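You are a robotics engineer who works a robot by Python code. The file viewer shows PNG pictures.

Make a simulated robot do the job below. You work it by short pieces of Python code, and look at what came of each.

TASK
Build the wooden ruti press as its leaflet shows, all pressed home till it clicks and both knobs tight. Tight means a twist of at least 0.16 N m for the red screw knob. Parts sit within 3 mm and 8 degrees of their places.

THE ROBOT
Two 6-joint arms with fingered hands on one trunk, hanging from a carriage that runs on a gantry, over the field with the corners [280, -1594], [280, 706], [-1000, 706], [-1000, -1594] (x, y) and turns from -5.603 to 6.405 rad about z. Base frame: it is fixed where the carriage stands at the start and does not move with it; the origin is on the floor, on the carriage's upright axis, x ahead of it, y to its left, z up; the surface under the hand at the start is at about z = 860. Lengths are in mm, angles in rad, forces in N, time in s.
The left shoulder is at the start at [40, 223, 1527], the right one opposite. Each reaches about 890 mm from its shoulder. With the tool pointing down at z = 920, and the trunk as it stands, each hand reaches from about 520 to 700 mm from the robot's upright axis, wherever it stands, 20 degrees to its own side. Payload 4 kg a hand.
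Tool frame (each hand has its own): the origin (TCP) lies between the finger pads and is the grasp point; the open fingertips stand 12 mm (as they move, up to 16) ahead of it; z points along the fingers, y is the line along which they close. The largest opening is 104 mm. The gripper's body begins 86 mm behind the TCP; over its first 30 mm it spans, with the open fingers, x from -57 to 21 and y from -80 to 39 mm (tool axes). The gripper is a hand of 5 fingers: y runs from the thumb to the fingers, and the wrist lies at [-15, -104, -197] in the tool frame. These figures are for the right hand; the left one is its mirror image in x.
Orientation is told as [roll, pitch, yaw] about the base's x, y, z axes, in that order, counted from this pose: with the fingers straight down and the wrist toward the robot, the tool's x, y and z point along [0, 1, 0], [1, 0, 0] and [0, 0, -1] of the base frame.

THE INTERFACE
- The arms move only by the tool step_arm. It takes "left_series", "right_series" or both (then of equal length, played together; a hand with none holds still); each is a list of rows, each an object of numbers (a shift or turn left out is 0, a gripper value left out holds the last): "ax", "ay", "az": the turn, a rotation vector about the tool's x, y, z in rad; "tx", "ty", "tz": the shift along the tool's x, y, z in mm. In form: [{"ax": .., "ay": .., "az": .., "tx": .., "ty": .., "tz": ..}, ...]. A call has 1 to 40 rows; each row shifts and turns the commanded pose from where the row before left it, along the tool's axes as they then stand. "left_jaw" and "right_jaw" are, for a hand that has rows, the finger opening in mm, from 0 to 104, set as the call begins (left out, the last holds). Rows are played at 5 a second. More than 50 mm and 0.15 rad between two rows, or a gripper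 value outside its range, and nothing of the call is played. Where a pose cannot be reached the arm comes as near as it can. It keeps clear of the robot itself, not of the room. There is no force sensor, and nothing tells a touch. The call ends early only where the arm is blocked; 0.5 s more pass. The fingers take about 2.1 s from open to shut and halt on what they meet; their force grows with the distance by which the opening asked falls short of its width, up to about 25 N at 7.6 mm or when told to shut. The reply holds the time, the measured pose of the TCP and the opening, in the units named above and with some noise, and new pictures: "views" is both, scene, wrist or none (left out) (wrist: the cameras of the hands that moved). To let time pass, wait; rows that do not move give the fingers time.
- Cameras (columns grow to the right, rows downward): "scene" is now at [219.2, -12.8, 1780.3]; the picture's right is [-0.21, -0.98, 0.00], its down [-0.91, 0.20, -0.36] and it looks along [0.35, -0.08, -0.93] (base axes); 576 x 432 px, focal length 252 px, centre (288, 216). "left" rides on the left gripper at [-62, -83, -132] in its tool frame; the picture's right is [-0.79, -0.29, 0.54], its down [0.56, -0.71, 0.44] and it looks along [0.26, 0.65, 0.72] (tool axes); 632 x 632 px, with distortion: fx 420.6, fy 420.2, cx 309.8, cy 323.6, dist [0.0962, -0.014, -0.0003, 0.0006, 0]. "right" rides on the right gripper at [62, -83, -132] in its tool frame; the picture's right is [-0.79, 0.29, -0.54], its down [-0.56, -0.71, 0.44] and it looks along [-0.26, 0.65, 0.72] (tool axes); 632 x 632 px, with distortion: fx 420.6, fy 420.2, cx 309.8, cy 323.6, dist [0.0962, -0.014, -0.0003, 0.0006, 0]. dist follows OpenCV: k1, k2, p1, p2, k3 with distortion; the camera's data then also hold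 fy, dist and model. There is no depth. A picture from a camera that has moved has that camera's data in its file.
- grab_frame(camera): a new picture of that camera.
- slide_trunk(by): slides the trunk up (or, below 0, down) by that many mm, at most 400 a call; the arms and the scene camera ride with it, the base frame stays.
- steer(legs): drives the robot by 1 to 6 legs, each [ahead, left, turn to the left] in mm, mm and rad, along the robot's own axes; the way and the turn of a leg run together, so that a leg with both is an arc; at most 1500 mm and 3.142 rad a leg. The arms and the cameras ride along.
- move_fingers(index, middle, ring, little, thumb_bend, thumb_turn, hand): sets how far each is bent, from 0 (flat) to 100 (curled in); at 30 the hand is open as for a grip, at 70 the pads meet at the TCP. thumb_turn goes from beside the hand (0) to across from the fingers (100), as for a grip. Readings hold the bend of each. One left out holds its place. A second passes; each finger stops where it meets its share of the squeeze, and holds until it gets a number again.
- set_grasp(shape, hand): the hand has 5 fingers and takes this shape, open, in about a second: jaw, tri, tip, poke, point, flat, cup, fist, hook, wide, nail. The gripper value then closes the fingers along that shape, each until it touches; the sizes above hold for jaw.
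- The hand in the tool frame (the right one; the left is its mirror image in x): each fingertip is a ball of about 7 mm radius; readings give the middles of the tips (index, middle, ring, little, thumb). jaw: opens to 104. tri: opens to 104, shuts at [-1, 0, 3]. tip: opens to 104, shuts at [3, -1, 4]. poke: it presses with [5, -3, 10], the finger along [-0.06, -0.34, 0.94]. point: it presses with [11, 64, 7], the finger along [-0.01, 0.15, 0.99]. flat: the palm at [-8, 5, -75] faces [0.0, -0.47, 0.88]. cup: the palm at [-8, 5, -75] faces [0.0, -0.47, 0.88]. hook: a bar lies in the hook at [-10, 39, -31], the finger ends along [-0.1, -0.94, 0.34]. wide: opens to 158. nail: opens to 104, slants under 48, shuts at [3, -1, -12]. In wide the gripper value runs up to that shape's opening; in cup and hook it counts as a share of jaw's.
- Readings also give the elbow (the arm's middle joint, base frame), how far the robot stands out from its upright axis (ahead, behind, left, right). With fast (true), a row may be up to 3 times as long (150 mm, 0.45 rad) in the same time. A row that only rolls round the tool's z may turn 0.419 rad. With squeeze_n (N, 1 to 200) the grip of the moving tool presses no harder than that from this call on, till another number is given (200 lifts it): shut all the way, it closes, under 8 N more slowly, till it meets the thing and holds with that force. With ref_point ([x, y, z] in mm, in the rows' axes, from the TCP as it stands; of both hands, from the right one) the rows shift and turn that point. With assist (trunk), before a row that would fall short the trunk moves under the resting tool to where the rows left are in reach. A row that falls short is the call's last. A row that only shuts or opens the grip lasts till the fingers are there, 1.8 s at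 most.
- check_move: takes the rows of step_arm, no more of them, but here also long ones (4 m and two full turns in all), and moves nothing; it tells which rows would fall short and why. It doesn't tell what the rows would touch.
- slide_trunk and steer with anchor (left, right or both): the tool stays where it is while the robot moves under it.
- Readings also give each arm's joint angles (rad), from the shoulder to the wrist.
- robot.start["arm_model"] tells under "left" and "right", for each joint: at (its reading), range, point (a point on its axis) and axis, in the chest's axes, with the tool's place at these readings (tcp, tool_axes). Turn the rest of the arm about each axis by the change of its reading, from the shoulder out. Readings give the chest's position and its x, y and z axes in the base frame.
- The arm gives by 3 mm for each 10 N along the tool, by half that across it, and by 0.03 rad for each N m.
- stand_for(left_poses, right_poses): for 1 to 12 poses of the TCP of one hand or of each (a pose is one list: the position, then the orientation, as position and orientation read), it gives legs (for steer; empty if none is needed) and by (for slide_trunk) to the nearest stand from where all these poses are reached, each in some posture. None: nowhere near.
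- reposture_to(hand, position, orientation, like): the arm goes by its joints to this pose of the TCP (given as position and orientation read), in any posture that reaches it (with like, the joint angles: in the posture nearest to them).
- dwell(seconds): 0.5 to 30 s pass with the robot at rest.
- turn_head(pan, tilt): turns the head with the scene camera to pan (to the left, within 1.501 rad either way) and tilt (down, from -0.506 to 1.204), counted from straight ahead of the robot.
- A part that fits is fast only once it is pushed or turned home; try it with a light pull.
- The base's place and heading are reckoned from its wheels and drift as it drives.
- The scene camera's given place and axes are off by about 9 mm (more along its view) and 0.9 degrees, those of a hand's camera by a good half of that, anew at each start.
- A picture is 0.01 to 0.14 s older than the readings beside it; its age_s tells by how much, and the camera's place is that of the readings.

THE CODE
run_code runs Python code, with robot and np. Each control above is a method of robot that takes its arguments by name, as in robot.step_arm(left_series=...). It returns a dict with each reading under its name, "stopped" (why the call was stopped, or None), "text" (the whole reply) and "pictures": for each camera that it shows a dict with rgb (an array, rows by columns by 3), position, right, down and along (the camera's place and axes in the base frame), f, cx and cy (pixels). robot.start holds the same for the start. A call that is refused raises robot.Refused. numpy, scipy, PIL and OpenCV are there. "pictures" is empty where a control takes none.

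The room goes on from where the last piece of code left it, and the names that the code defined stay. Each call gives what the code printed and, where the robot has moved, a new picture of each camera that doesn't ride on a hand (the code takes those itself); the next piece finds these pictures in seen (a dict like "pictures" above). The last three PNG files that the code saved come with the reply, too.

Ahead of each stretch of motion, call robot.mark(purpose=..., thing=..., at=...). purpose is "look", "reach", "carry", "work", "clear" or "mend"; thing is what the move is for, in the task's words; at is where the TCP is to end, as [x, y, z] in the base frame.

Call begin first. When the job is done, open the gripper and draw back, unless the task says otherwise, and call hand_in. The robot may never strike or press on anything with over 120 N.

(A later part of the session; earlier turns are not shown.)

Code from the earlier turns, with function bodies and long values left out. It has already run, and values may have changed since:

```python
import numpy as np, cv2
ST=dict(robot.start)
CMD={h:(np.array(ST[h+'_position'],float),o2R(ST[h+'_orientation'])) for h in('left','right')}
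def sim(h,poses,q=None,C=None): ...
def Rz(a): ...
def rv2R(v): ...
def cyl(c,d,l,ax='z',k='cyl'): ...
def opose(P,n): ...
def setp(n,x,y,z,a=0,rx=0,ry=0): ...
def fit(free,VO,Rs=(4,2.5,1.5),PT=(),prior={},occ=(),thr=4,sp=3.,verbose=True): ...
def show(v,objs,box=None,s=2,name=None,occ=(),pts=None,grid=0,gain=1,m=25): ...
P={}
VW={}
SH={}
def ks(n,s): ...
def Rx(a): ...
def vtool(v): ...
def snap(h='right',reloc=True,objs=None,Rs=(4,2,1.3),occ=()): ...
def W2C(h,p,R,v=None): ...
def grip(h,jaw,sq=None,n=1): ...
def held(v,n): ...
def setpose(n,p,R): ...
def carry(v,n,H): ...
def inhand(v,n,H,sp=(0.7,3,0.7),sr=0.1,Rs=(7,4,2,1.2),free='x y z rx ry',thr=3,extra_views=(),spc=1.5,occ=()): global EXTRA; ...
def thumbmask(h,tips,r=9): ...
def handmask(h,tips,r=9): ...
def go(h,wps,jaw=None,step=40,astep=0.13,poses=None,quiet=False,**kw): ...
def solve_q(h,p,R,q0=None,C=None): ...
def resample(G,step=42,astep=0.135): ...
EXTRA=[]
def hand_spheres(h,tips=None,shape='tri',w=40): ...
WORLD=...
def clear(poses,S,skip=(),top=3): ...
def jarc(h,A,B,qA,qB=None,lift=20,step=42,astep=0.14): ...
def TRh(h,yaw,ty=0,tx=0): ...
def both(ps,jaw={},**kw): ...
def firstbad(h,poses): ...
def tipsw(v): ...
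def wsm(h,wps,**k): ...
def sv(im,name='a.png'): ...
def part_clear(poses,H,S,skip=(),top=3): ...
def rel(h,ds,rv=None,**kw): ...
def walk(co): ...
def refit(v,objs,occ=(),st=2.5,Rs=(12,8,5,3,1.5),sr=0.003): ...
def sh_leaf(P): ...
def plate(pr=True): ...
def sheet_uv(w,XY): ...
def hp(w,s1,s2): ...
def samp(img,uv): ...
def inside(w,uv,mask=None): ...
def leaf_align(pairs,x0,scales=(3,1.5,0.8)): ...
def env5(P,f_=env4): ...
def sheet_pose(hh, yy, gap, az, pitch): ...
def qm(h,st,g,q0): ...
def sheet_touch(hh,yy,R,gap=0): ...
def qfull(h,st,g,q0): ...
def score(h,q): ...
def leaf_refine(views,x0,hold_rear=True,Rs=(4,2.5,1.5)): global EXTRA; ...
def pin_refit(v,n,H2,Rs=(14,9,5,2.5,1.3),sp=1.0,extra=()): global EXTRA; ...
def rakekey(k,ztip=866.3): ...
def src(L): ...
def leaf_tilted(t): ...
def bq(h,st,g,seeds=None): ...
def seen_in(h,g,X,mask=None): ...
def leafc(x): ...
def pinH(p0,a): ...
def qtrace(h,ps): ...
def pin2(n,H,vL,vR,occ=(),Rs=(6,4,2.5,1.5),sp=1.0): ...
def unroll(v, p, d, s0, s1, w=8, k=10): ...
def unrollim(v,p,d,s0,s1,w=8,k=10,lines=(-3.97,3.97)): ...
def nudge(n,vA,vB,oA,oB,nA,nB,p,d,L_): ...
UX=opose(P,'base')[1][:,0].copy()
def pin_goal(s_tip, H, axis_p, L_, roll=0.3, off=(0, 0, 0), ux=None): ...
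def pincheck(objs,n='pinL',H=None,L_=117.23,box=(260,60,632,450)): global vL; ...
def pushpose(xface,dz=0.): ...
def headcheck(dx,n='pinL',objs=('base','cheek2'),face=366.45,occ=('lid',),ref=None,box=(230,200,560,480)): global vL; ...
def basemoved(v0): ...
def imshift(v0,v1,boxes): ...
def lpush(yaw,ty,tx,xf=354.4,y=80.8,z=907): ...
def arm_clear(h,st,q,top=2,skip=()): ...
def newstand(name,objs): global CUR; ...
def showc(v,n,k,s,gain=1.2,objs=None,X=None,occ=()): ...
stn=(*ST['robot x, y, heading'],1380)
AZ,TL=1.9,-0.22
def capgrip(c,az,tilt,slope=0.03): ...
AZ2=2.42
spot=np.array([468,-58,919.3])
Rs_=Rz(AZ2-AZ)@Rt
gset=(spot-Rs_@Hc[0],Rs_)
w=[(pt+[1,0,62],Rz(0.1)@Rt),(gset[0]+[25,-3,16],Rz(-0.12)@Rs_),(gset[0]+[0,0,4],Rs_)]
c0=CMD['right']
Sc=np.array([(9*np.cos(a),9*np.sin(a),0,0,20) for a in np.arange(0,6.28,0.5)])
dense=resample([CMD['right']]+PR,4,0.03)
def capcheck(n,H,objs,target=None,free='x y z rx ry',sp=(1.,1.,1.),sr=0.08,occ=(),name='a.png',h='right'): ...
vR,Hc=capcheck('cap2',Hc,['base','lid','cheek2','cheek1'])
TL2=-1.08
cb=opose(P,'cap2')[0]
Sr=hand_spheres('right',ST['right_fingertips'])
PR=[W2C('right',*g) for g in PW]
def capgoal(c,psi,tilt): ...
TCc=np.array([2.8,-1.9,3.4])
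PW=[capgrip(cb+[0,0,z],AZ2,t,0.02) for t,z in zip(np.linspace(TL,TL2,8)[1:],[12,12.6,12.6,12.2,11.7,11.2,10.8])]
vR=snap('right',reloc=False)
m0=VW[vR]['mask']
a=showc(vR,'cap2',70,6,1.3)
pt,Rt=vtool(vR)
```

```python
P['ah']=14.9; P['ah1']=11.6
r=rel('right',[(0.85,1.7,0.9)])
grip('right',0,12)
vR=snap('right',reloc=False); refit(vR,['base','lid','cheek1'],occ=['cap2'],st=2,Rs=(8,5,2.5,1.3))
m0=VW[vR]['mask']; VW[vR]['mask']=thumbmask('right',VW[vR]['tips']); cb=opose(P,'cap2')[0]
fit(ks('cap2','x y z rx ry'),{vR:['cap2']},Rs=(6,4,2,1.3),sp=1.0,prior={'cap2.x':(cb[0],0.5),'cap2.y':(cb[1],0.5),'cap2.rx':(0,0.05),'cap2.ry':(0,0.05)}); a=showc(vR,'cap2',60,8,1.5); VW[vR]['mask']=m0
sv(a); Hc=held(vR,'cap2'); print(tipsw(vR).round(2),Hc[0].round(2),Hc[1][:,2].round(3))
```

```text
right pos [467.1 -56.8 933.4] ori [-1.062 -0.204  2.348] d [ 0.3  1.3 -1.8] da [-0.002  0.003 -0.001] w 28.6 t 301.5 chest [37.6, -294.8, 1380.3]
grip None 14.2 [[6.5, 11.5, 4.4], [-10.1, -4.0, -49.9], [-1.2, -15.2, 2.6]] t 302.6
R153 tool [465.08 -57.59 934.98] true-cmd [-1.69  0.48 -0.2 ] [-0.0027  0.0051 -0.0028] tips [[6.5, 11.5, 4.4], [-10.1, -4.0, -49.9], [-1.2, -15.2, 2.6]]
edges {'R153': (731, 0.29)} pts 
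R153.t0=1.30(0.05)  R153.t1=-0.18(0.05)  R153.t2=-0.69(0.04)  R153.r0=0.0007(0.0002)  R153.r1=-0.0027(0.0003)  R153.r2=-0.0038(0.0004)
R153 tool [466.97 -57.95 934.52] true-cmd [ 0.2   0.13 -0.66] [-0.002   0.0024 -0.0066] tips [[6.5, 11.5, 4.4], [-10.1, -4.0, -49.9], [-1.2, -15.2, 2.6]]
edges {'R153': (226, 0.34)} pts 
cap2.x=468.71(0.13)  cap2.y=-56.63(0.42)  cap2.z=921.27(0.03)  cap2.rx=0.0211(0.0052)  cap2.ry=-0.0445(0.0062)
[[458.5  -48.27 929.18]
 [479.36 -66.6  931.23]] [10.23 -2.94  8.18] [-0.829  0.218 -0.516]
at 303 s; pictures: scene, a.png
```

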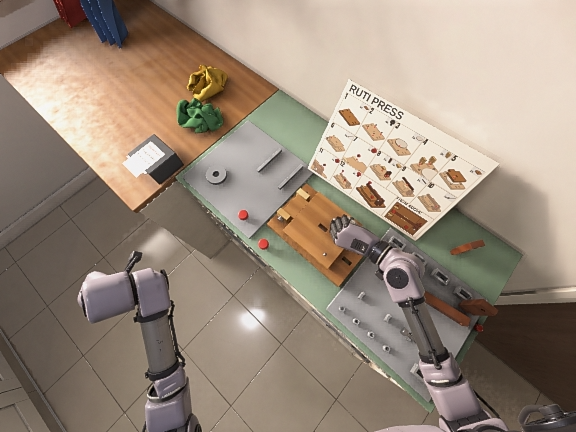

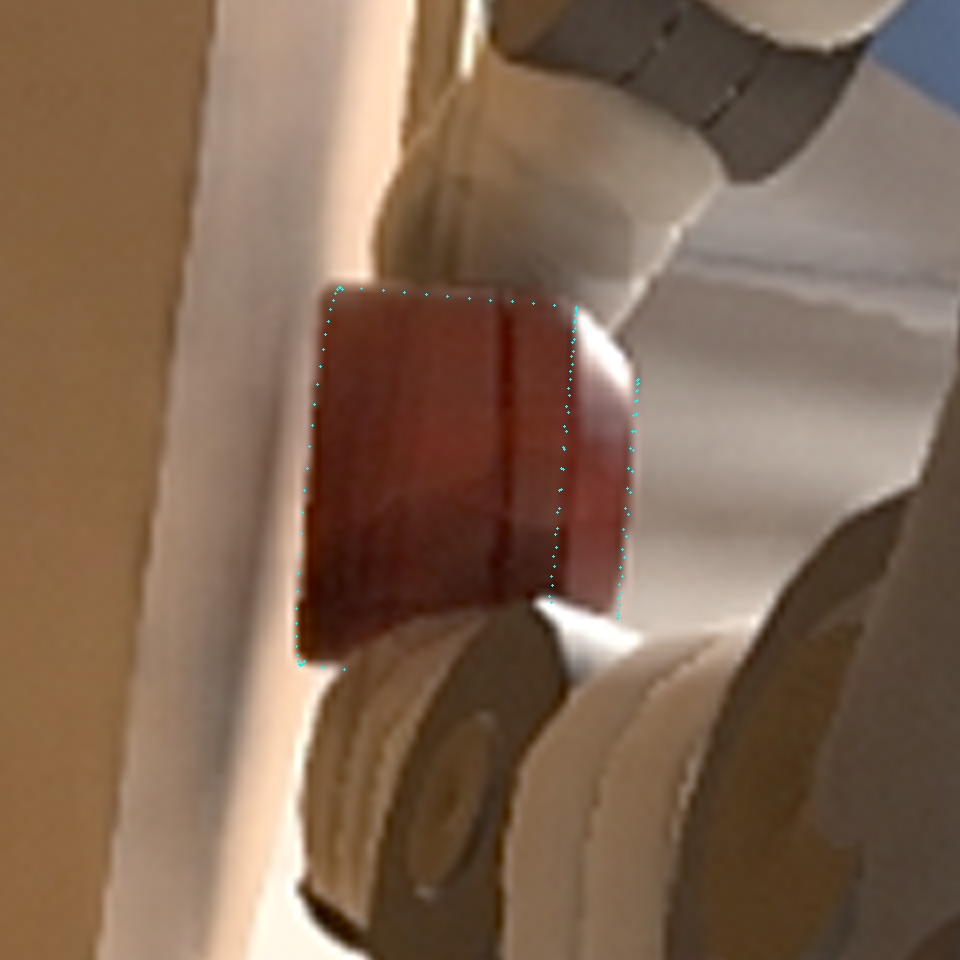

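```python
stn=(*ST['robot x, y, heading'],1380); Sl=hand_spheres('left',ST['left_fingertips']); Lmask=handmask('left',ST['left_fingertips'])
X=[(492,81,947),(465,81,923),(354,81,907)]; res=[]
for yaw in(-0.9,-0.6,-0.3,0):
    for ty in(-0.3,0,0.4,0.8):
        for tx in(-0.3,-0.55,-0.8,-1.1):
            g=lpush(yaw,ty,tx); q=qfull('left',stn,g,np.array([0.3,0.1,0,1.4,0,-1.1,0.])); sc=score('left',q)
            if sc<0.1: continue
            u,pc,z=seen_in('left',g,X); ui=np.clip(u.astype(int),0,631); 
            ax=g[1].T@[1,0,0]
            print((yaw,ty,tx),round(sc,2),q.round(1)[[0,1,3,4,5,6]],u.round().astype(int).tolist()[:2],Lmask[ui[:2,1],ui[:2,0]],pc.round(),ax.round(1),clear(g,Sl,skip=['pinL'],top=1))
print(ST['left_joint angles'])
```

```text
(-0.9, -0.3, -0.8) 0.2 [ 0.6 -0.1  0.8  1.3 -1.7 -2.1] [[197, 435], [233, 447]] [1 1] [199. 166. 921.] [0.7 0.3 0.6] [(2.9, 'cheek2', 11, 0)]
(-0.9, 0, -0.55) 0.11 [ 0.6 -0.2  1.   1.  -1.7 -1.7] [[143, 368], [185, 391]] [1 1] [213. 161. 977.] [0.8 0.5 0.3] [(0.2, 'cheek2', 1, 0)]
(-0.6, -0.3, -1.1) 0.18 [ 0.6 -0.   0.6  1.7 -1.6 -2.2] [[267, 427], [290, 441]] [1 1] [187. 132. 874.] [0.5 0.2 0.8] [(-0.2, 'base', 4, 0)]
(-0.6, 0, -0.8) 0.13 [ 0.4 -0.1  1.1  1.4 -1.5 -1.6] [[225, 351], [251, 376]] [1 1] [184. 124. 939.] [0.6 0.6 0.6] [(7.3, 'cheek2', 11, 0)]
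(-0.6, 0, -1.1) 0.1 [ 0.6 -0.   0.5  1.7 -1.6 -2. ] [[258, 390], [277, 412]] [1 1] [183. 126. 890.] [0.6 0.4 0.7] [(-1.3, 'base', 4, 0)]
(-0.6, 0.4, -0.55) 0.12 [ 0.5 -0.1  1.   1.1 -1.6 -1.2] [[187, 272], [213, 312]] [1 1] [213. 143. 993.] [0.5 0.8 0.2] [(-1.4, 'cheek2', 1, 0)]
(-0.6, 0.4, -0.8) 0.18 [ 0.5 -0.1  0.9  1.4 -1.5 -1.3] [[224, 302], [242, 337]] [1 1] [194. 138. 958.] [0.5 0.7 0.4] [(3.9, 'cheek2', 1, 0)]
(-0.3, -0.3, -1.1) 0.15 [ 0.2 -0.   1.2  1.8 -1.3 -2.1] [[308, 384], [327, 402]] [1 1] [179.  82. 874.] [0.3 0.4 0.9] [(2.0, 'base', 14, 0)]
(-0.3, 0, -1.1) 0.15 [ 0.2 -0.   1.1  1.8 -1.3 -1.8] [[309, 361], [322, 385]] [1 1] [177.  75. 890.] [0.3 0.4 0.9] [(0.4, 'base', 14, 0)]
(-0.3, 0.4, -1.1) 0.15 [ 0.2 -0.   1.1  1.8 -1.2 -1.5] [[320, 332], [323, 363]] [0 1] [176.  73. 913.] [0.3 0.5 0.8] [(-0.6, 'base', 14, 0)]
(-0.3, 0.8, -0.3) 0.13 [ 0.6 -0.2  0.9  1.  -1.6 -0.8] [[230, 185], [241, 241]] [0 0] [ 239.  152. 1020.] [0.2 1.  0.1] [(-1.3, 'cheek2', 0, 0)]
(-0.3, 0.8, -0.55) 0.13 [ 0.4 -0.1  1.1  1.2 -1.5 -0.8] [[269, 224], [272, 271]] [0 1] [211. 135. 996.] [0.2 0.9 0.3] [(0.7, 'base', 11, 0)]
(-0.3, 0.8, -0.8) 0.13 [ 0.3 -0.1  1.1  1.5 -1.3 -0.9] [[303, 263], [301, 302]] [0 0] [190. 112. 969.] [0.2 0.8 0.5] [(-0.3, 'base', 11, 0)]
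(-0.3, 0.8, -1.1) 0.14 [ 0.2 -0.   1.1  1.8 -1.2 -1.1] [[340, 310], [333, 343]] [0 0] [178.  80. 935.] [0.2 0.6 0.8] [(-7.5, 'knob2', 5, 0)]
[-0.084, 0.094, 0.0, 2.082, -0.499, -1.698, 1.037]
at 303 s; pictures: none, as the robot has not moved
```

```python
Tpoke=np.array(VW['R46']['tips'])*[-1,1,1]; print(Tpoke.tolist())
cands=[]
for nm,T,i in(('poke',Tpoke,0),('tri',np.array(ST['left_fingertips']),0),('tri',np.array(ST['left_fingertips']),1)):
    S=hand_spheres('left',T); far=np.linalg.norm(S[:,:3]-T[i],axis=1)>9
    for yaw in(-0.9,-0.7,-0.5,-0.3,-0.1):
        for ty in(0,0.3,0.6):
            for tx in(-0.5,-0.7,-0.9,-1.1):
                R=TRh('left',yaw,ty,tx); g=(np.array([354.4-7.3,80.8,908])-R@T[i],R)
                sc=score('left',qfull('left',stn,g,np.array([0.3,0.1,0,1.4,0,-1.1,0.])))
                if sc<0.1: continue
                c1=clear(g,S,skip=['pinL'],top=1)[0]; c2=clear(g,S[far],skip=[n for n in WORLD if n!='pinL'],top=1)[0]
                cands.append((min(c1[0],c2[0]+4),nm,i,(yaw,ty,tx),round(float(sc),2),c1,c2[0]))
cands.sort(key=lambda c:-c[0])
for c_ in cands[:8]+[c for c in cands if c[1]=='tri'][:6]: print(c_)
```

```text
[[-5.4, -0.1, 3.2], [10.1, -3.8, -47.1], [26.3, -7.5, -55.1], [41.6, -10.2, -62.8], [-5.7, -3.5, -40.7]]
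(7.8, 'poke', 0, (-0.3, 0, -1.1), 0.14, (8.2, 'knob1', 4, 0), 3.8)
(7.6, 'poke', 0, (-0.5, 0, -1.1), 0.2, (12.2, 'cheek2', 10, 0), 3.6)
(6.4, 'poke', 0, (-0.3, 0.3, -1.1), 0.14, (6.4, 'knob1', 4, 0), 3.0)
(6.3, 'poke', 0, (-0.5, 0.3, -1.1), 0.2, (10.0, 'knob2', 5, 0), 2.3)
(6.0, 'poke', 0, (-0.5, 0, -0.9), 0.12, (12.2, 'cheek2', 10, 0), 2.0)
(5.8, 'poke', 0, (-0.7, 0, -0.9), 0.19, (12.2, 'cheek2', 10, 0), 1.8)
(5.5, 'tri', 0, (-0.3, 0.3, -0.9), 0.11, (5.6, 'base', 14, 0), 1.5)
(5.5, 'tri', 1, (-0.5, 0.3, -1.1), 0.16, (8.5, 'base', 14, 0), 1.5)
(5.5, 'tri', 0, (-0.3, 0.3, -0.9), 0.11, (5.6, 'base', 14, 0), 1.5)
(5.5, 'tri', 1, (-0.5, 0.3, -1.1), 0.16, (8.5, 'base', 14, 0), 1.5)
(5.2, 'tri', 1, (-0.5, 0, -0.9), 0.1, (8.6, 'lid', 10, 0), 1.2)
(5.1, 'tri', 1, (-0.5, 0, -1.1), 0.16, (5.1, 'base', 14, 0), 2.8)
(5.0, 'tri', 1, (-0.7, 0, -0.9), 0.17, (9.6, 'base', 14, 0), 1.0)
(4.8, 'tri', 0, (-0.5, 0.3, -0.9), 0.16, (5.3, 'base', 14, 0), 0.8)
at 303 s; pictures: none, as the robot has not moved
```

```python
TL_=np.array(ST['left_fingertips'])
def lback(gap,o=(-0.55,0.25,-1.03),dy=0,dz=0):
    R=TRh('left',*o); return np.array([354.4-7-gap,80.8+dy,907.5+dz])-R@TL_[1],R
g=lback(0); print(round(score('left',qfull('left',stn,g,np.array([0.3,0.1,0,1.4,0,-1.1,0.]))),2),clear(g,Sl,top=5))
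B=lback(28,dy=12,dz=32); qA=np.array(ST['left_joint angles']); qB=qfull('left',stn,B,np.array([0.3,0.1,0,1.4,1.0,-1.4,-1.4]))
PL,qB=jarc('left',CMD['left'],B,qA,qB,lift=25); print(len(PL),sim('left',PL),firstbad('left',PL)); print(clear(PL,Sl,top=3))
for i,g in enumerate(PL):
    u,pc,z=seen_in('left',g,X); ui=np.clip(u.astype(int),0,631); print(i,g[0].round(),u.round().astype(int).tolist(),Lmask[ui[:,1],ui[:,0]],pc.round())
```

```text
0.17 [(-0.2, 'pinL', 11, 0), (8.9, 'base', 14, 0), (10.1, 'lid', 10, 0), (11.9, 'cheek2', 11, 0), (15.1, 'knob1', 4, 0)]
22 {'margin': np.float64(0.19), 'err': np.float64(0.1), 'jump': np.float64(0.18), 'q': array([ 0.3 ,  0.01,  0.  ,  1.22,  1.68, -1.49, -1.38])} (None, '')
[(35.8, 'pinL', 11, 21), (37.5, 'lid', 10, 21), (37.6, 'knob1', 14, 21)]
0 [-39. 230. 974.] [[-2819, -98], [-4997, -593], [-40343, -11746]] [0 0 0] [  45.  183. 1111.]
1 [-25. 224. 975.] [[-9984, 211], [-31157, -1254], [70249282, 12103450]] [1 0 0] [  49.  171. 1116.]
2 [-10. 218. 977.] [[-181771, 19758], [-977419622, 63794585], [28268, 1976]] [0 0 0] [  53.  159. 1122.]
3 [  5. 212. 979.] [[346828, -76690], [37516, -6270], [5448, 84]] [0 0 0] [  56.  148. 1126.]
4 [ 20. 206. 981.] [[12219, -3712], [5944, -1303], [2473, 4]] [0 0 0] [  58.  138. 1129.]
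5 [ 34. 200. 982.] [[3510, -1148], [2498, -557], [1557, 17]] [0 0 0] [  60.  129. 1131.]
6 [ 49. 194. 983.] [[1811, -561], [1507, -301], [1140, 39]] [0 0 0] [  61.  120. 1133.]
7 [ 64. 188. 984.] [[1195, -323], [1074, -173], [904, 63]] [0 0 0] [  61.  113. 1134.]
8 [ 79. 182. 984.] [[889, -193], [835, -91], [752, 87]] [0 0 0] [  62.  107. 1133.]
9 [ 94. 176. 984.] [[707, -106], [683, -30], [645, 113]] [0 0 0] [  62.  103. 1132.]
10 [109. 169. 983.] [[586, -39], [577, 21], [565, 140]] [0 0 0] [  62.  100. 1129.]
11 [125. 163. 983.] [[499, 16], [499, 66], [504, 168]] [0 0 0] [  63.   99. 1125.]
12 [141. 156. 981.] [[435, 66], [440, 108], [456, 198]] [0 0 0] [  64.  100. 1119.]
13 [158. 150. 979.] [[385, 112], [394, 149], [418, 228]] [0 0 0] [  66.  102. 1111.]
14 [175. 143. 977.] [[347, 155], [358, 188], [389, 261]] [0 0 0] [  69.  106. 1102.]
15 [193. 135. 974.] [[318, 197], [331, 228], [368, 294]] [0 0 0] [  74.  110. 1089.]
16 [211. 128. 970.] [[296, 238], [311, 267], [352, 328]] [0 0 0] [  80.  116. 1074.]
17 [231. 120. 966.] [[281, 278], [297, 306], [342, 364]] [0 0 0] [  89.  122. 1056.]
18 [251. 112. 961.] [[271, 316], [288, 343], [336, 398]] [1 1 1] [ 100.  126. 1034.]
19 [271. 103. 955.] [[267, 350], [283, 378], [333, 431]] [1 1 0] [ 114.  127. 1009.]
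20 [292.  95. 949.] [[266, 378], [282, 408], [330, 459]] [1 1 0] [130. 124. 982.]
21 [313.  86. 943.] [[269, 400], [282, 431], [324, 479]] [1 1 0] [148. 116. 955.]
at 303 s; pictures: scene
```

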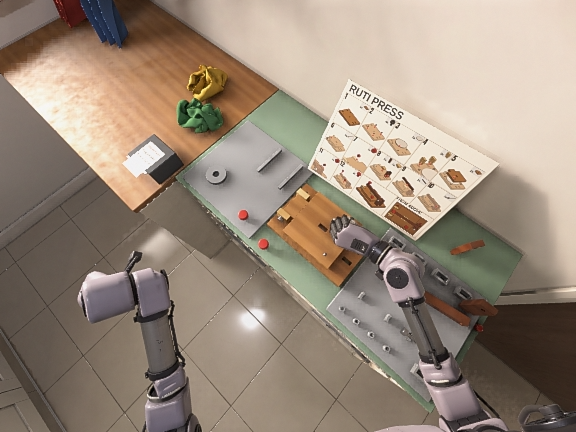

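```python
def cap_goal(H,c,psi=-0.42,tilt=None,ux=None):
    # tool pose that puts the bore face's centre at c with the cap's axis along ux
    ux=UX if ux is None else np.array(ux); _,R=capgoal((0,0,0),psi,TL2 if tilt is None else tilt); a=R@H[1][:,2]; w=np.cross(a,ux); R=rv2R(w/np.linalg.norm(w)*np.arcsin(np.linalg.norm(w)))@R
    return np.array(c,float)-R@H[0],R
pt,Rt=vtool(vR); gh=cap_goal(Hc,(495,81,939))
A=W2C('right',pt+[0,0,14],Rt); Bc=W2C('right',*gh); qA=solve_q('right',*A)
PR,qB_=jarc('right',A,Bc,qA,None,lift=28); PR=[W2C('right',pt+[0,0,5],Rt),A]+PR
Sr=hand_spheres('right',ST['right_fingertips']); dense=resample([CMD['right']]+PR,5,0.04)
print(len(PR),sim('right',PR),firstbad('right',PR),clear(dense[3:],Sr,skip=['cap2'],top=4),part_clear(dense[3:],Hc,Sc,skip=['cap2'],top=2))
print(arm_clear('right',stn,qB_))
```

```text
17 {'margin': np.float64(0.19), 'err': np.float64(0.1), 'jump': np.float64(0.22), 'q': array([ 0.72, -0.04,  0.  ,  1.03,  0.37, -1.67, -0.06])} (None, '') [(20.3, 'lid', 10, 0), (23.5, 'cheek1', 10, 51), (25.5, 'pinL', 10, 51), (28.5, 'leaf', 3, 51)] [(19.2, 'lid', 20, 0), (21.9, 'cheek1', 20, 51)]
([(77.2, 'leaf', 31, 0), (141.6, 'env1', 31, 0)], array([ 377., -182., 1141.]))
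at 303 s; pictures: scene
```

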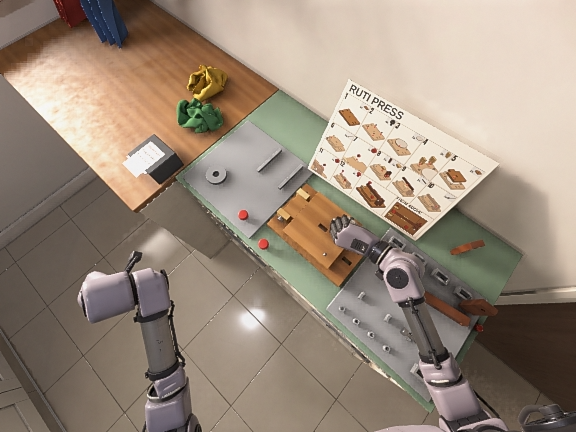

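```python
robot.mark(purpose='carry',thing='red cap to the long pin',at=[float(v) for v in PR[-1][0]])
PLrest=PL[17:]
r=both({'right':PR,'left':PL[:17]})
vR,Hc2=capcheck('cap2',Hc,['base','lid','cheek1','cheek2'],occ=['pinL'])
vL=snap('left',reloc=False); refit(vL,['base','lid','cheek1','cheek2','knob2','knob1'],occ=['pinL'],st=2,Rs=(6,4,2.5,1.3))
sv(np.hstack([showc(vL,'cap2',30,12,1.4),showc(vL,'cap2',30,12,1.4,objs=['knob1'])]),'b.png'); sv(show(vL,['base','lid','cheek1','cheek2','knob2','knob1','pinL'],s=1.6),'c.png')
```

```text
right pos [506.9  83.2 941. ] ori [0.442 0.489 1.328] d [-1.2  1.6  0. ] da [-0.002  0.006 -0.   ] w 12.7 t 306.6 chest [37.3, -295.1, 1380.3]
left pos [209.2 128.3 971.4] ori [-0.297 -0.377 -0.071] d [-2.1  0.6  1.4] da [-0.001 -0.003 -0.001] w 0.0 t 306.6 chest [37.3, -295.1, 1380.3]
R154 tool [506.35  82.45 940.16] true-cmd [-1.79  0.83 -0.83] [-0.0031  0.0043 -0.0016] tips [[5.1, 10.0, 4.0], [-10.3, -2.9, -59.4], [-0.7, -13.6, 1.9]]
edges {'R154': (684, 0.3)} pts 
R154.t0=2.72(0.25)  R154.t1=-0.09(0.32)  R154.t2=-0.87(0.16)  R154.r0=0.0050(0.0016)  R154.r1=0.0030(0.0013)  R154.r2=0.0014(0.0006)
R154 tool [508.56  83.18 939.32] true-cmd [ 0.42  1.55 -1.67] [ 0.0019  0.0074 -0.0002] tips [[5.1, 10.0, 4.0], [-10.3, -2.9, -59.4], [-0.7, -13.6, 1.9]]
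edges {'R154': (222, 0.3)} pts 
cap2.x=496.63(0.03)  cap2.y=83.90(0.09)  cap2.z=938.74(0.64)  cap2.rx=-0.0027(0.0096)  cap2.ry=1.5660(0.0052)
in hand [ 9.96 -1.63  6.42] axis [-0.826  0.211 -0.523] change [-0.27  1.31 -1.76] [-0.4 -0.4  0.2]
cap [496.63  83.9  938.74] axis [1.    0.002 0.005] in hand [ 9.96 -1.63  6.42] [-0.826  0.211 -0.523]
L155 tool [209.97 129.76 970.85] true-cmd [-1.3   2.03  0.86] [-0.0007 -0.0026 -0.0025] tips [[-6.0, 5.2, 4.3], [9.6, 0.0, 2.2], [-0.1, -2.1, 1.4]]
edges {'L155': (1088, 0.28)} pts 
L155.t0=0.65(0.16)  L155.t1=-2.28(0.20)  L155.t2=0.63(0.31)  L155.r0=-0.0031(0.0005)  L155.r1=-0.0010(0.0008)  L155.r2=0.0021(0.0005)
L155 tool [210.68 127.45 971.56] true-cmd [-0.59 -0.29  1.57] [-0.0039 -0.0036 -0.0004] tips [[-6.0, 5.2, 4.3], [9.6, 0.0, 2.2], [-0.1, -2.1, 1.4]]
at 307 s; pictures: scene, a.png, b.png, c.png
```

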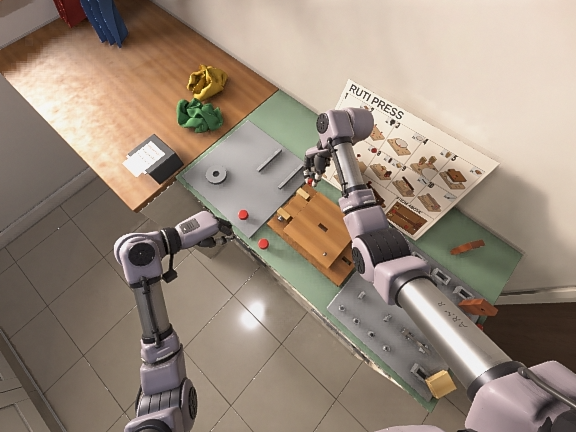

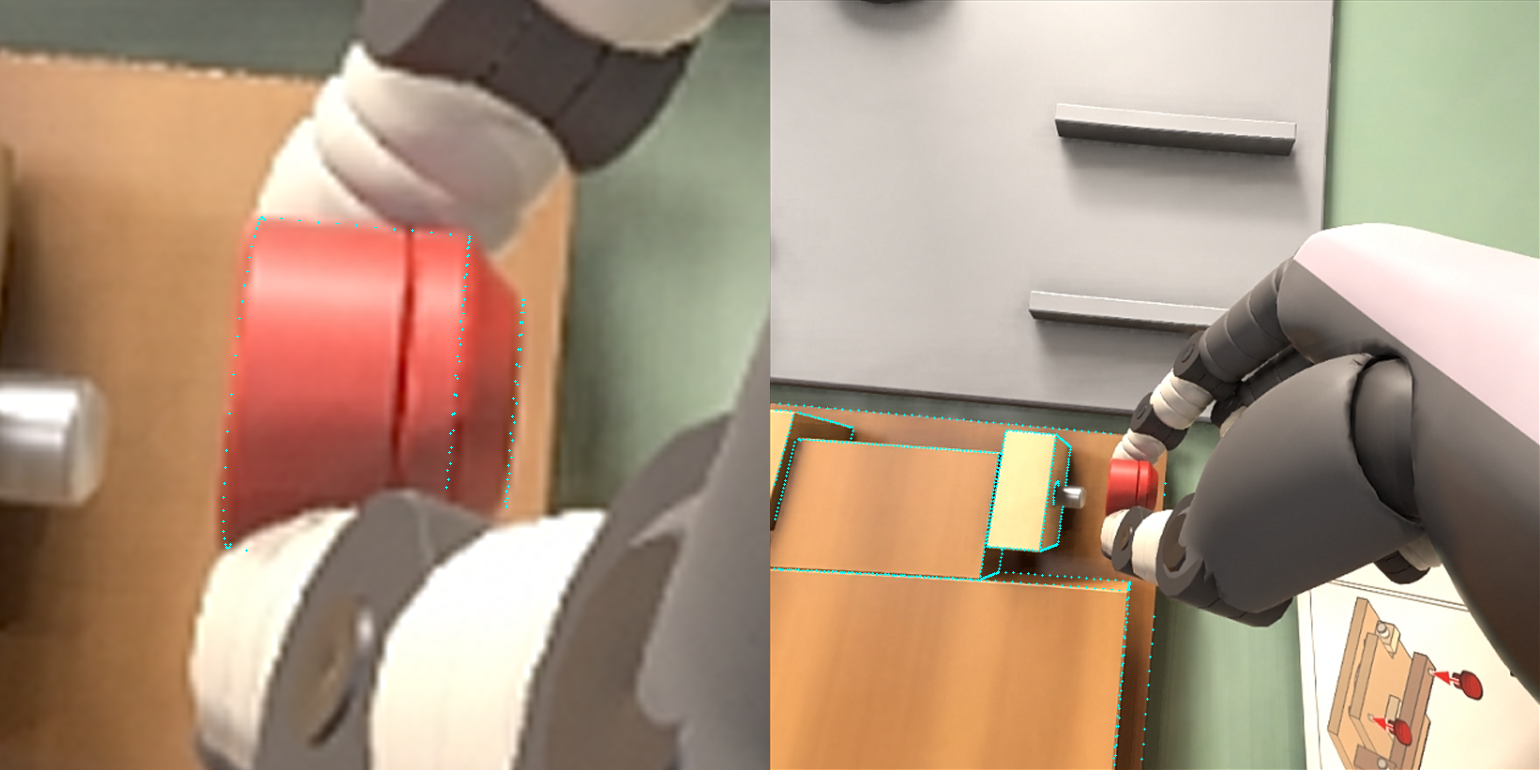

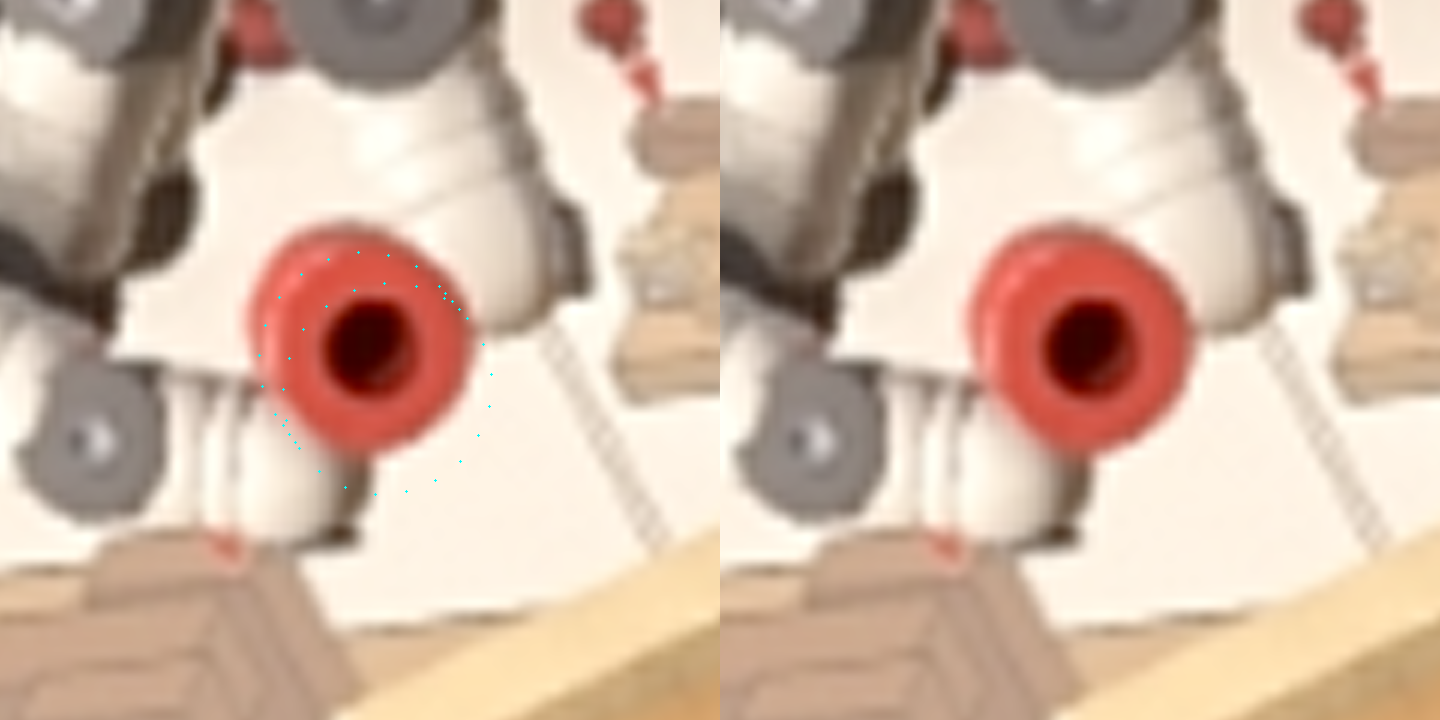

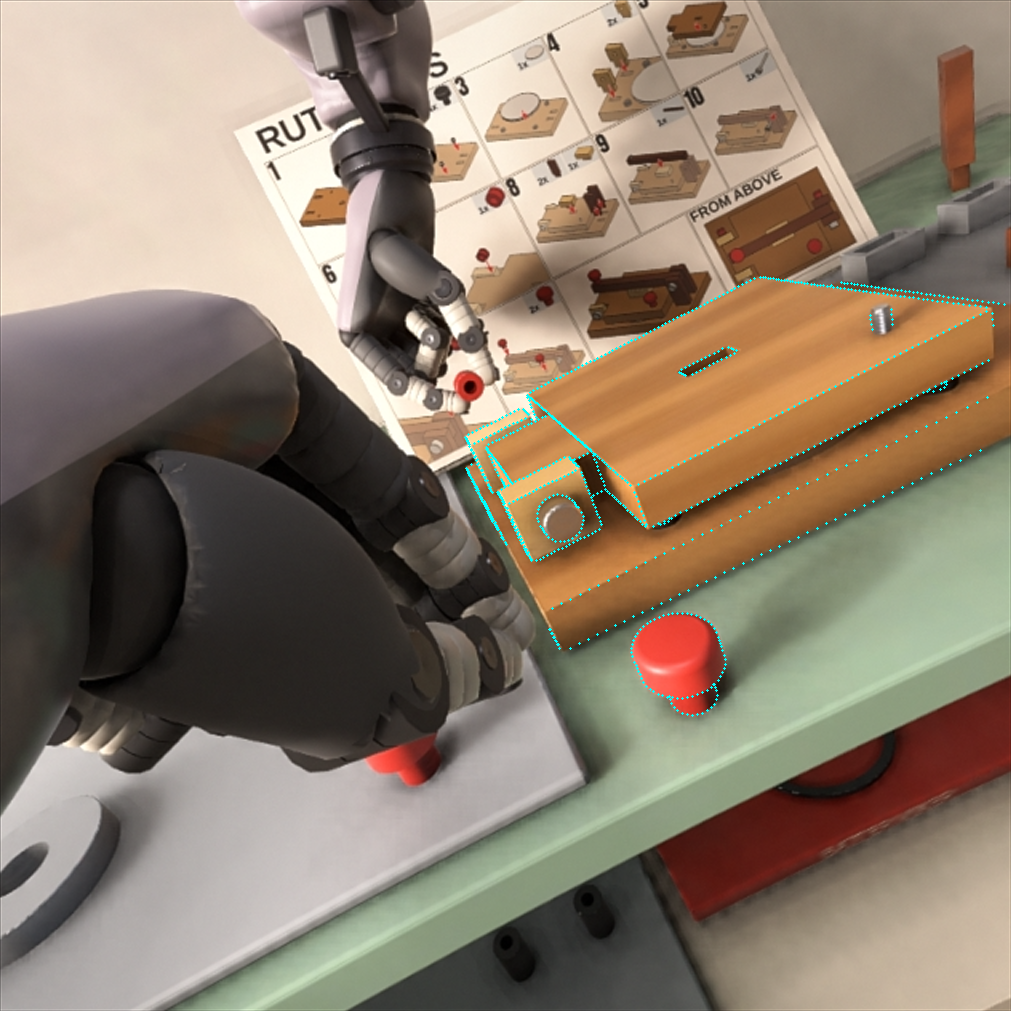

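```python
P['abd']=8.3
SH['cap']=lambda P:[cyl((0,0,P['ah1']/2),P['ad'],P['ah1'],k='cyl'),cyl((0,0,P['ah']-0.1),P['ad2'],0.2,k='ring'),cyl((0,0,P['ah1']/2),P['abd'],P['ah1'],k='hole')]
P['cap2.z']+=3.2; P['cap2.y']+=0.2
m0=VW[vR]['mask']; VW[vR]['mask']=thumbmask('right',VW[vR]['tips'])
fit(ks('cap2','x y z rx ry')+['abd'],{vR:['cap2'],vL:['cap2']},Rs=(3,2,1.2),sp=1.0)
a=showc(vR,'cap2',55,6.545,1.3); VW[vR]['mask']=m0
sv(np.hstack([a[:719,:719],showc(vL,'cap2',20,18,1.2)[:719]]),'b.png')
Hc=held(vR,'cap2'); p,R=opose(P,'cap2'); print(p.round(2),R[:,2].round(3),Hc[0].round(2),Hc[1][:,2].round(3))
# pin tip
setpose('pinL',*pinH(np.array([366.45,80.5,906.6]),-UX)); 
o,nP=unrollim(vR,np.array([474.3,81.2,906.6]),UX,-5,20,8,30); print(nP); sv(o,'a.png')
fit(ks('pinL','y z'),{vL:['pinL']},Rs=(3,2,1.2),sp=1.0,occ=['cheek2','lid','cheek1'])
```

```text
edges {'R154': (285, 0.21), 'L155': (122, 0.39)} pts 
cap2.x=496.66(0.02)  cap2.y=83.62(0.06)  cap2.z=942.09(0.17)  cap2.rx=-0.0066(0.0081)  cap2.ry=1.5703(0.0046)  abd=7.96(0.41)
[496.66  83.62 942.09] [1.    0.004 0.001] [11.09 -3.43  3.81] [-0.827  0.215 -0.52 ]
[0.00202304 0.99981882 0.01892716]
edges {'L155': (93, 0.14)} pts 
pinL.y=80.36(0.10)  pinL.z=906.72(0.13)
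at 307 s; pictures: b.png, a.png
```

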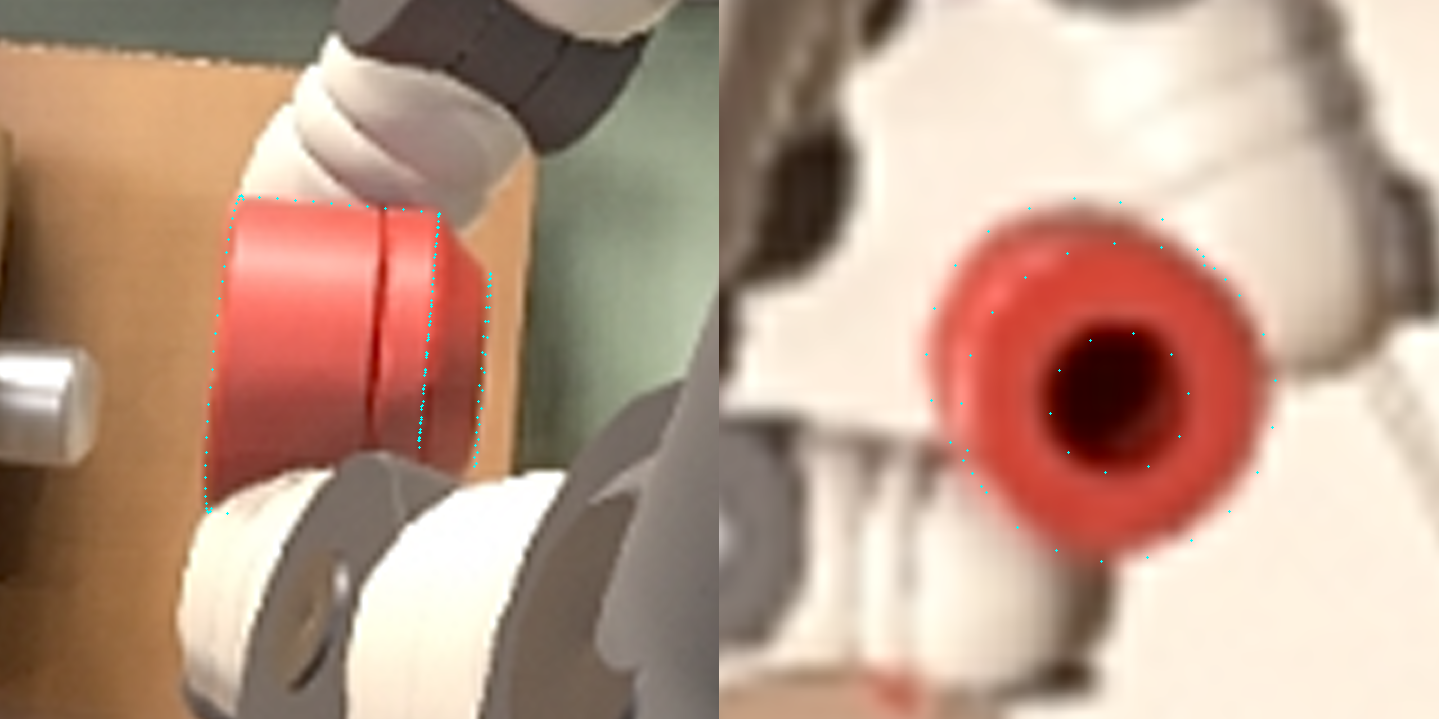

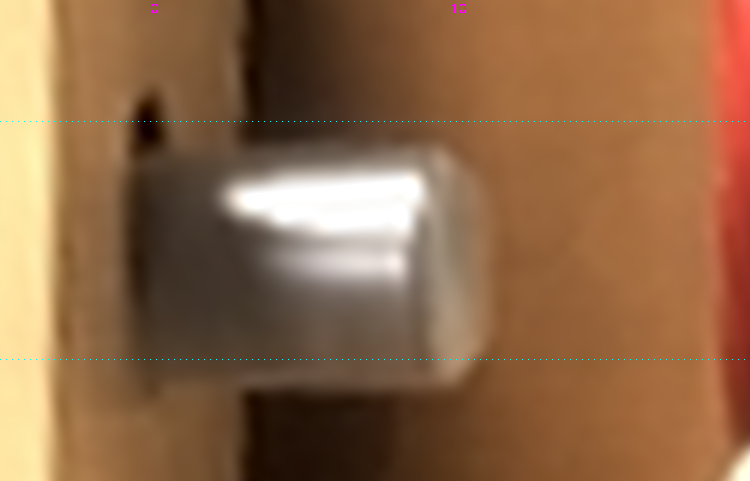

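```python
TIP=np.array([484.8,80.32,906.8])
gg=[cap_goal(Hc,TIP+d_) for d_ in([10.5,2,26],[8.5,0.8,13],[6,0.2,4],[4,0,0.6],[3,0,0],[3,0,0])]
Sr=hand_spheres('right',ST['right_fingertips']); print(clear(gg+[cap_goal(Hc,TIP+[-9,0,0])],Sr,skip=['cap2'],top=4))
PR=[W2C('right',*g) for g in gg]
PL=PLrest[:-1]+[W2C('left',*lback(22,9,22)),W2C('left',*lback(11,3,7)),W2C('left',*lback(5,0,0))]
print(sim('left',PL),sim('right',PR),clear(PL,Sl,top=3))
r=both({'right':PR,'left':PL})
Hprev=Hc; vRp=vR
vR=snap('right',reloc=False); carry(vR,'cap2',Hc); refit(vR,['base','lid','cheek1','cheek2'],occ=['cap2','pinL'],st=2,Rs=(6,4,2.5,1.3)); carry(vR,'cap2',Hc)
print('predicted cap',(opose(P,'cap2')[0]-TIP).round(2),opose(P,'cap2')[1][:,2].round(3))
m0=VW[vR]['mask']; VW[vR]['mask']=thumbmask('right',VW[vR]['tips']); a=showc(vR,'cap2',55,8,1.2,objs=['cap2','cheek1']); VW[vR]['mask']=m0
vL=snap('left',reloc=False); refit(vL,['base','lid','cheek2','knob1'],occ=['pinL'],st=2,Rs=(6,4,2.5,1.3))
sv(a); sv(show(vL,['base','lid','cheek2','knob1','pinL'],s=1.6),'b.png')
pt,Rt=vtool(vL); print('left tips',(pt+VW[vL]['tips'][[0,1,4]]@Rt.T).round(1))
```

```text
[(1.0, 'pinL', 14, 6), (2.0, 'cheek1', 10, 6), (3.6, 'base', 10, 4), (4.2, 'lid', 14, 4)]
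Traceback (most recent call last):
  File "code273", line 6, in <module>
    PL=PLrest[:-1]+[W2C('left',*lback(22,9,22)),W2C('left',*lback(11,3,7)),W2C('left',*lback(5,0,0))]
                                ~~~~~^^^^^^^^^
  File "code269", line 4, in lback
    R=TRh('left',*o); return np.array([354.4-7-gap,80.8+dy,907.5+dz])-R@TL_[1],R
TypeError: Value after * must be an iterable, not int
at 307 s; pictures: none, as the robot has not moved
```

```python
PL=PLrest[:-1]+[W2C('left',*lback(22,dy=9,dz=22)),W2C('left',*lback(11,dy=3,dz=7)),W2C('left',*lback(5))]
print(sim('left',PL),sim('right',PR),clear(PL,Sl,top=3))
r=both({'right':PR,'left':PL})
Hprev=Hc; vRp=vR
vR=snap('right',reloc=False); carry(vR,'cap2',Hc); refit(vR,['base','lid','cheek1','cheek2'],occ=['cap2','pinL'],st=2,Rs=(6,4,2.5,1.3)); carry(vR,'cap2',Hc)
print('predicted cap',(opose(P,'cap2')[0]-TIP).round(2),opose(P,'cap2')[1][:,2].round(3))
m0=VW[vR]['mask']; VW[vR]['mask']=thumbmask('right',VW[vR]['tips']); a=showc(vR,'cap2',55,8,1.2,objs=['cap2','cheek1']); VW[vR]['mask']=m0
vL=snap('left',reloc=False); refit(vL,['base','lid','cheek2','knob1'],occ=['pinL'],st=2,Rs=(6,4,2.5,1.3))
sv(a); sv(show(vL,['base','lid','cheek2','knob1','pinL'],s=1.6),'b.png')
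pt,Rt=vtool(vL); print('left tips',(pt+VW[vL]['tips'][[0,1,4]]@Rt.T).round(1))
```

```text
{'margin': np.float64(0.17), 'err': np.float64(0.1), 'jump': np.float64(0.24), 'q': array([ 0.37, -0.04,  0.  ,  1.  ,  1.65, -1.48, -1.53])} {'margin': np.float64(0.27), 'err': np.float64(0.0), 'jump': np.float64(0.03), 'q': array([ 0.69, -0.05,  0.  ,  0.96,  0.35, -1.58, -0.08])} [(4.3, 'pinL', 11, 6), (8.5, 'base', 14, 6), (10.5, 'lid', 10, 6)]
right pos [498.9  78.8 905.2] ori [0.442 0.487 1.319] d [-0.4  0.6 -0.5] da [ 0.004  0.005 -0.003] w 12.8 t 308.5 chest [37.5, -294.9, 1380.3]
left pos [336.8  75.3 909.4] ori [-0.46  -0.976 -0.16 ] d [0.1 0.9 0. ] da [-0.003  0.001 -0.001] w 0.0 t 308.5 chest [37.5, -294.9, 1380.3]
R156 tool [499.06  80.14 905.98] true-cmd [-0.21  1.9   0.29] [ 0.0037  0.0022 -0.0035] tips [[5.1, 10.0, 4.0], [-10.3, -2.9, -59.4], [0.5, -12.9, 1.5]]
edges {'R156': (610, 0.32)} pts 
R156.t0=1.49(0.21)  R156.t1=-1.34(0.25)  R156.t2=-1.51(0.13)  R156.r0=0.0058(0.0015)  R156.r1=-0.0001(0.0013)  R156.r2=0.0016(0.0007)
R156 tool [500.56  79.76 904.5 ] true-cmd [ 1.29  1.52 -1.19] [ 0.0095  0.0021 -0.0019] tips [[5.1, 10.0, 4.0], [-10.3, -2.9, -59.4], [0.5, -12.9, 1.5]]
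predicted cap [ 3.85 -0.04  0.42] [ 1.    -0.004  0.005]
L157 tool [336.05  75.24 909.76] true-cmd [-0.62  0.86  0.36] [-0.0041  0.0002 -0.0029] tips [[-6.0, 5.2, 4.3], [9.6, 0.0, 2.2], [-0.1, -2.1, 1.4]]
edges {'L157': (548, 0.46)} pts 
L157.t0=-0.12(0.12)  L157.t1=-0.84(0.09)  L157.t2=-0.06(0.10)  L157.r0=-0.0021(0.0006)  L157.r1=0.0004(0.0006)  L157.r2=-0.0008(0.0006)
L157 tool [335.9   74.26 909.69] true-cmd [-0.77 -0.12  0.29] [-0.0062  0.0005 -0.0036] tips [[-6.0, 5.2, 4.3], [9.6, 0.0, 2.2], [-0.1, -2.1, 1.4]]
left tips [[338.6  66.5 913.4]
 [342.2  80.9 906.2]
 [335.6  73.6 907.3]]
at 308 s; pictures: scene, a.png, b.png
```

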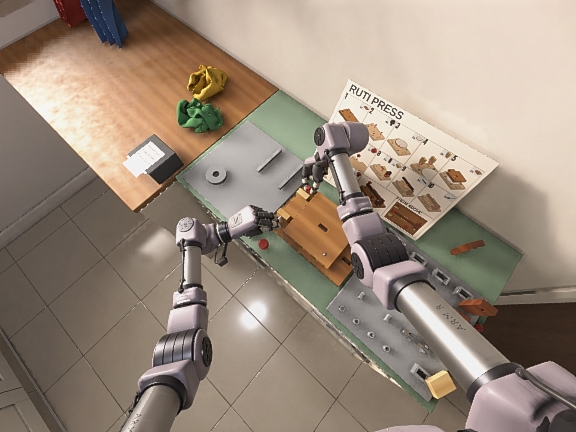

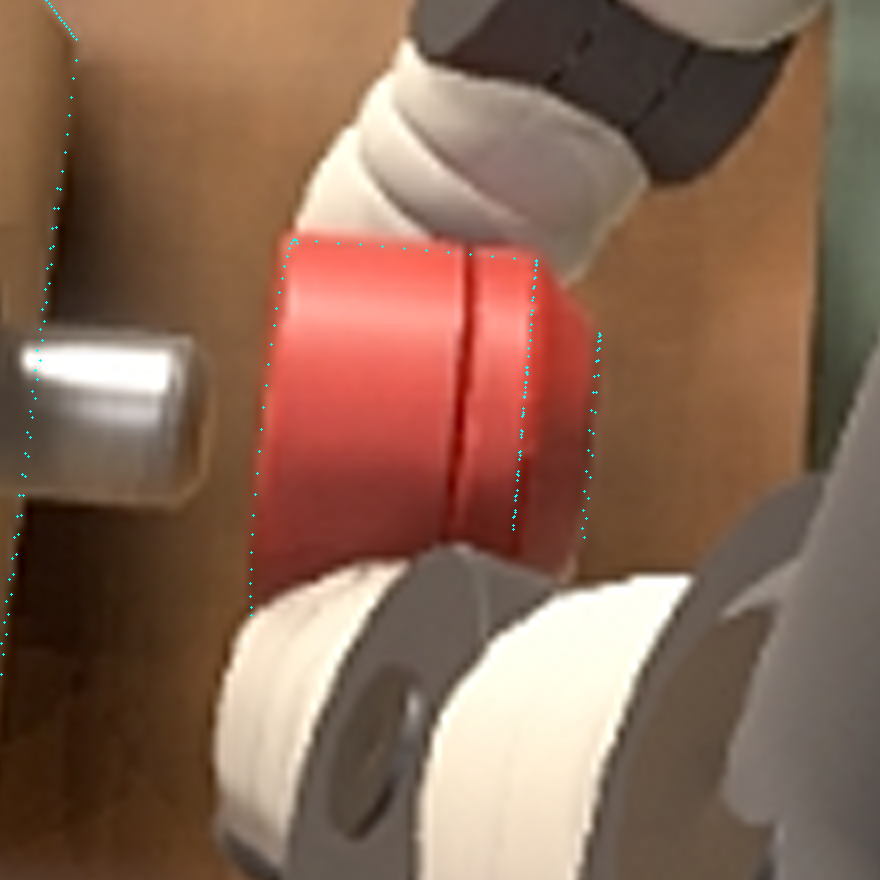

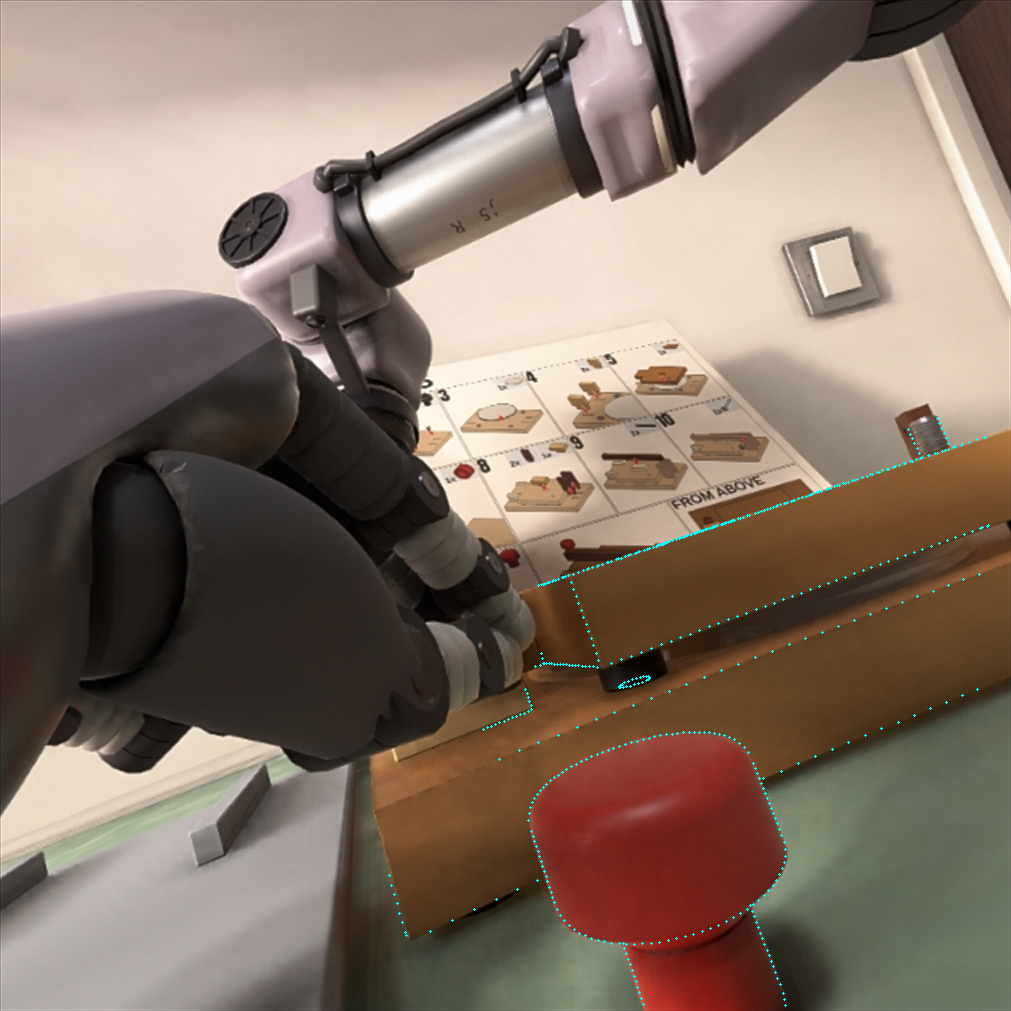

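```python
def capfit(v,n='cap2',sz=0.3,sr=0.05,objs=('cheek1',)):
    h=VW[v]['cam']; m0=VW[v]['mask']; VW[v]['mask']=thumbmask(h,VW[v]['tips']); p,R=opose(P,n)
    global EXTRA
    def g_(Q_): return (opose(Q_,n)[1][:,2]-R[:,2])/sr
    EXTRA=[g_]
    try: fit(ks(n,'x y z rx ry'),{v:[n]},Rs=(5,3,2,1.2),sp=1.0,prior={n+'.z':(p[2],sz)})
    finally: EXTRA=[]
    a=showc(v,n,55,8,1.2,objs=[n,*objs]); VW[v]['mask']=m0; p,R=opose(P,n); H=held(v,n)
    print('cap-tip',(p-TIP).round(2),'axis',R[:,2].round(3),'in hand',H[0].round(2),H[1][:,2].round(3)); return H,a
Hc,a=capfit(vR)
o,nP=unrollim(vR,TIP+[-10.5,0,0],UX,-5,32,11,25,lines=(-9,-3.97,3.97,9)); sv(o,'b.png')
```

```text
edges {'R156': (260, 0.21)} pts 
cap2.x=488.62(0.03)  cap2.y=80.68(0.08)  cap2.z=907.23(0.28)  cap2.rx=0.0097(0.0093)  cap2.ry=1.5661(0.0048)
cap-tip [3.82 0.36 0.43] axis [ 1.    -0.006  0.005] in hand [11.29 -3.1   3.71] [-0.828  0.213 -0.519]
at 308 s; pictures: b.png
```

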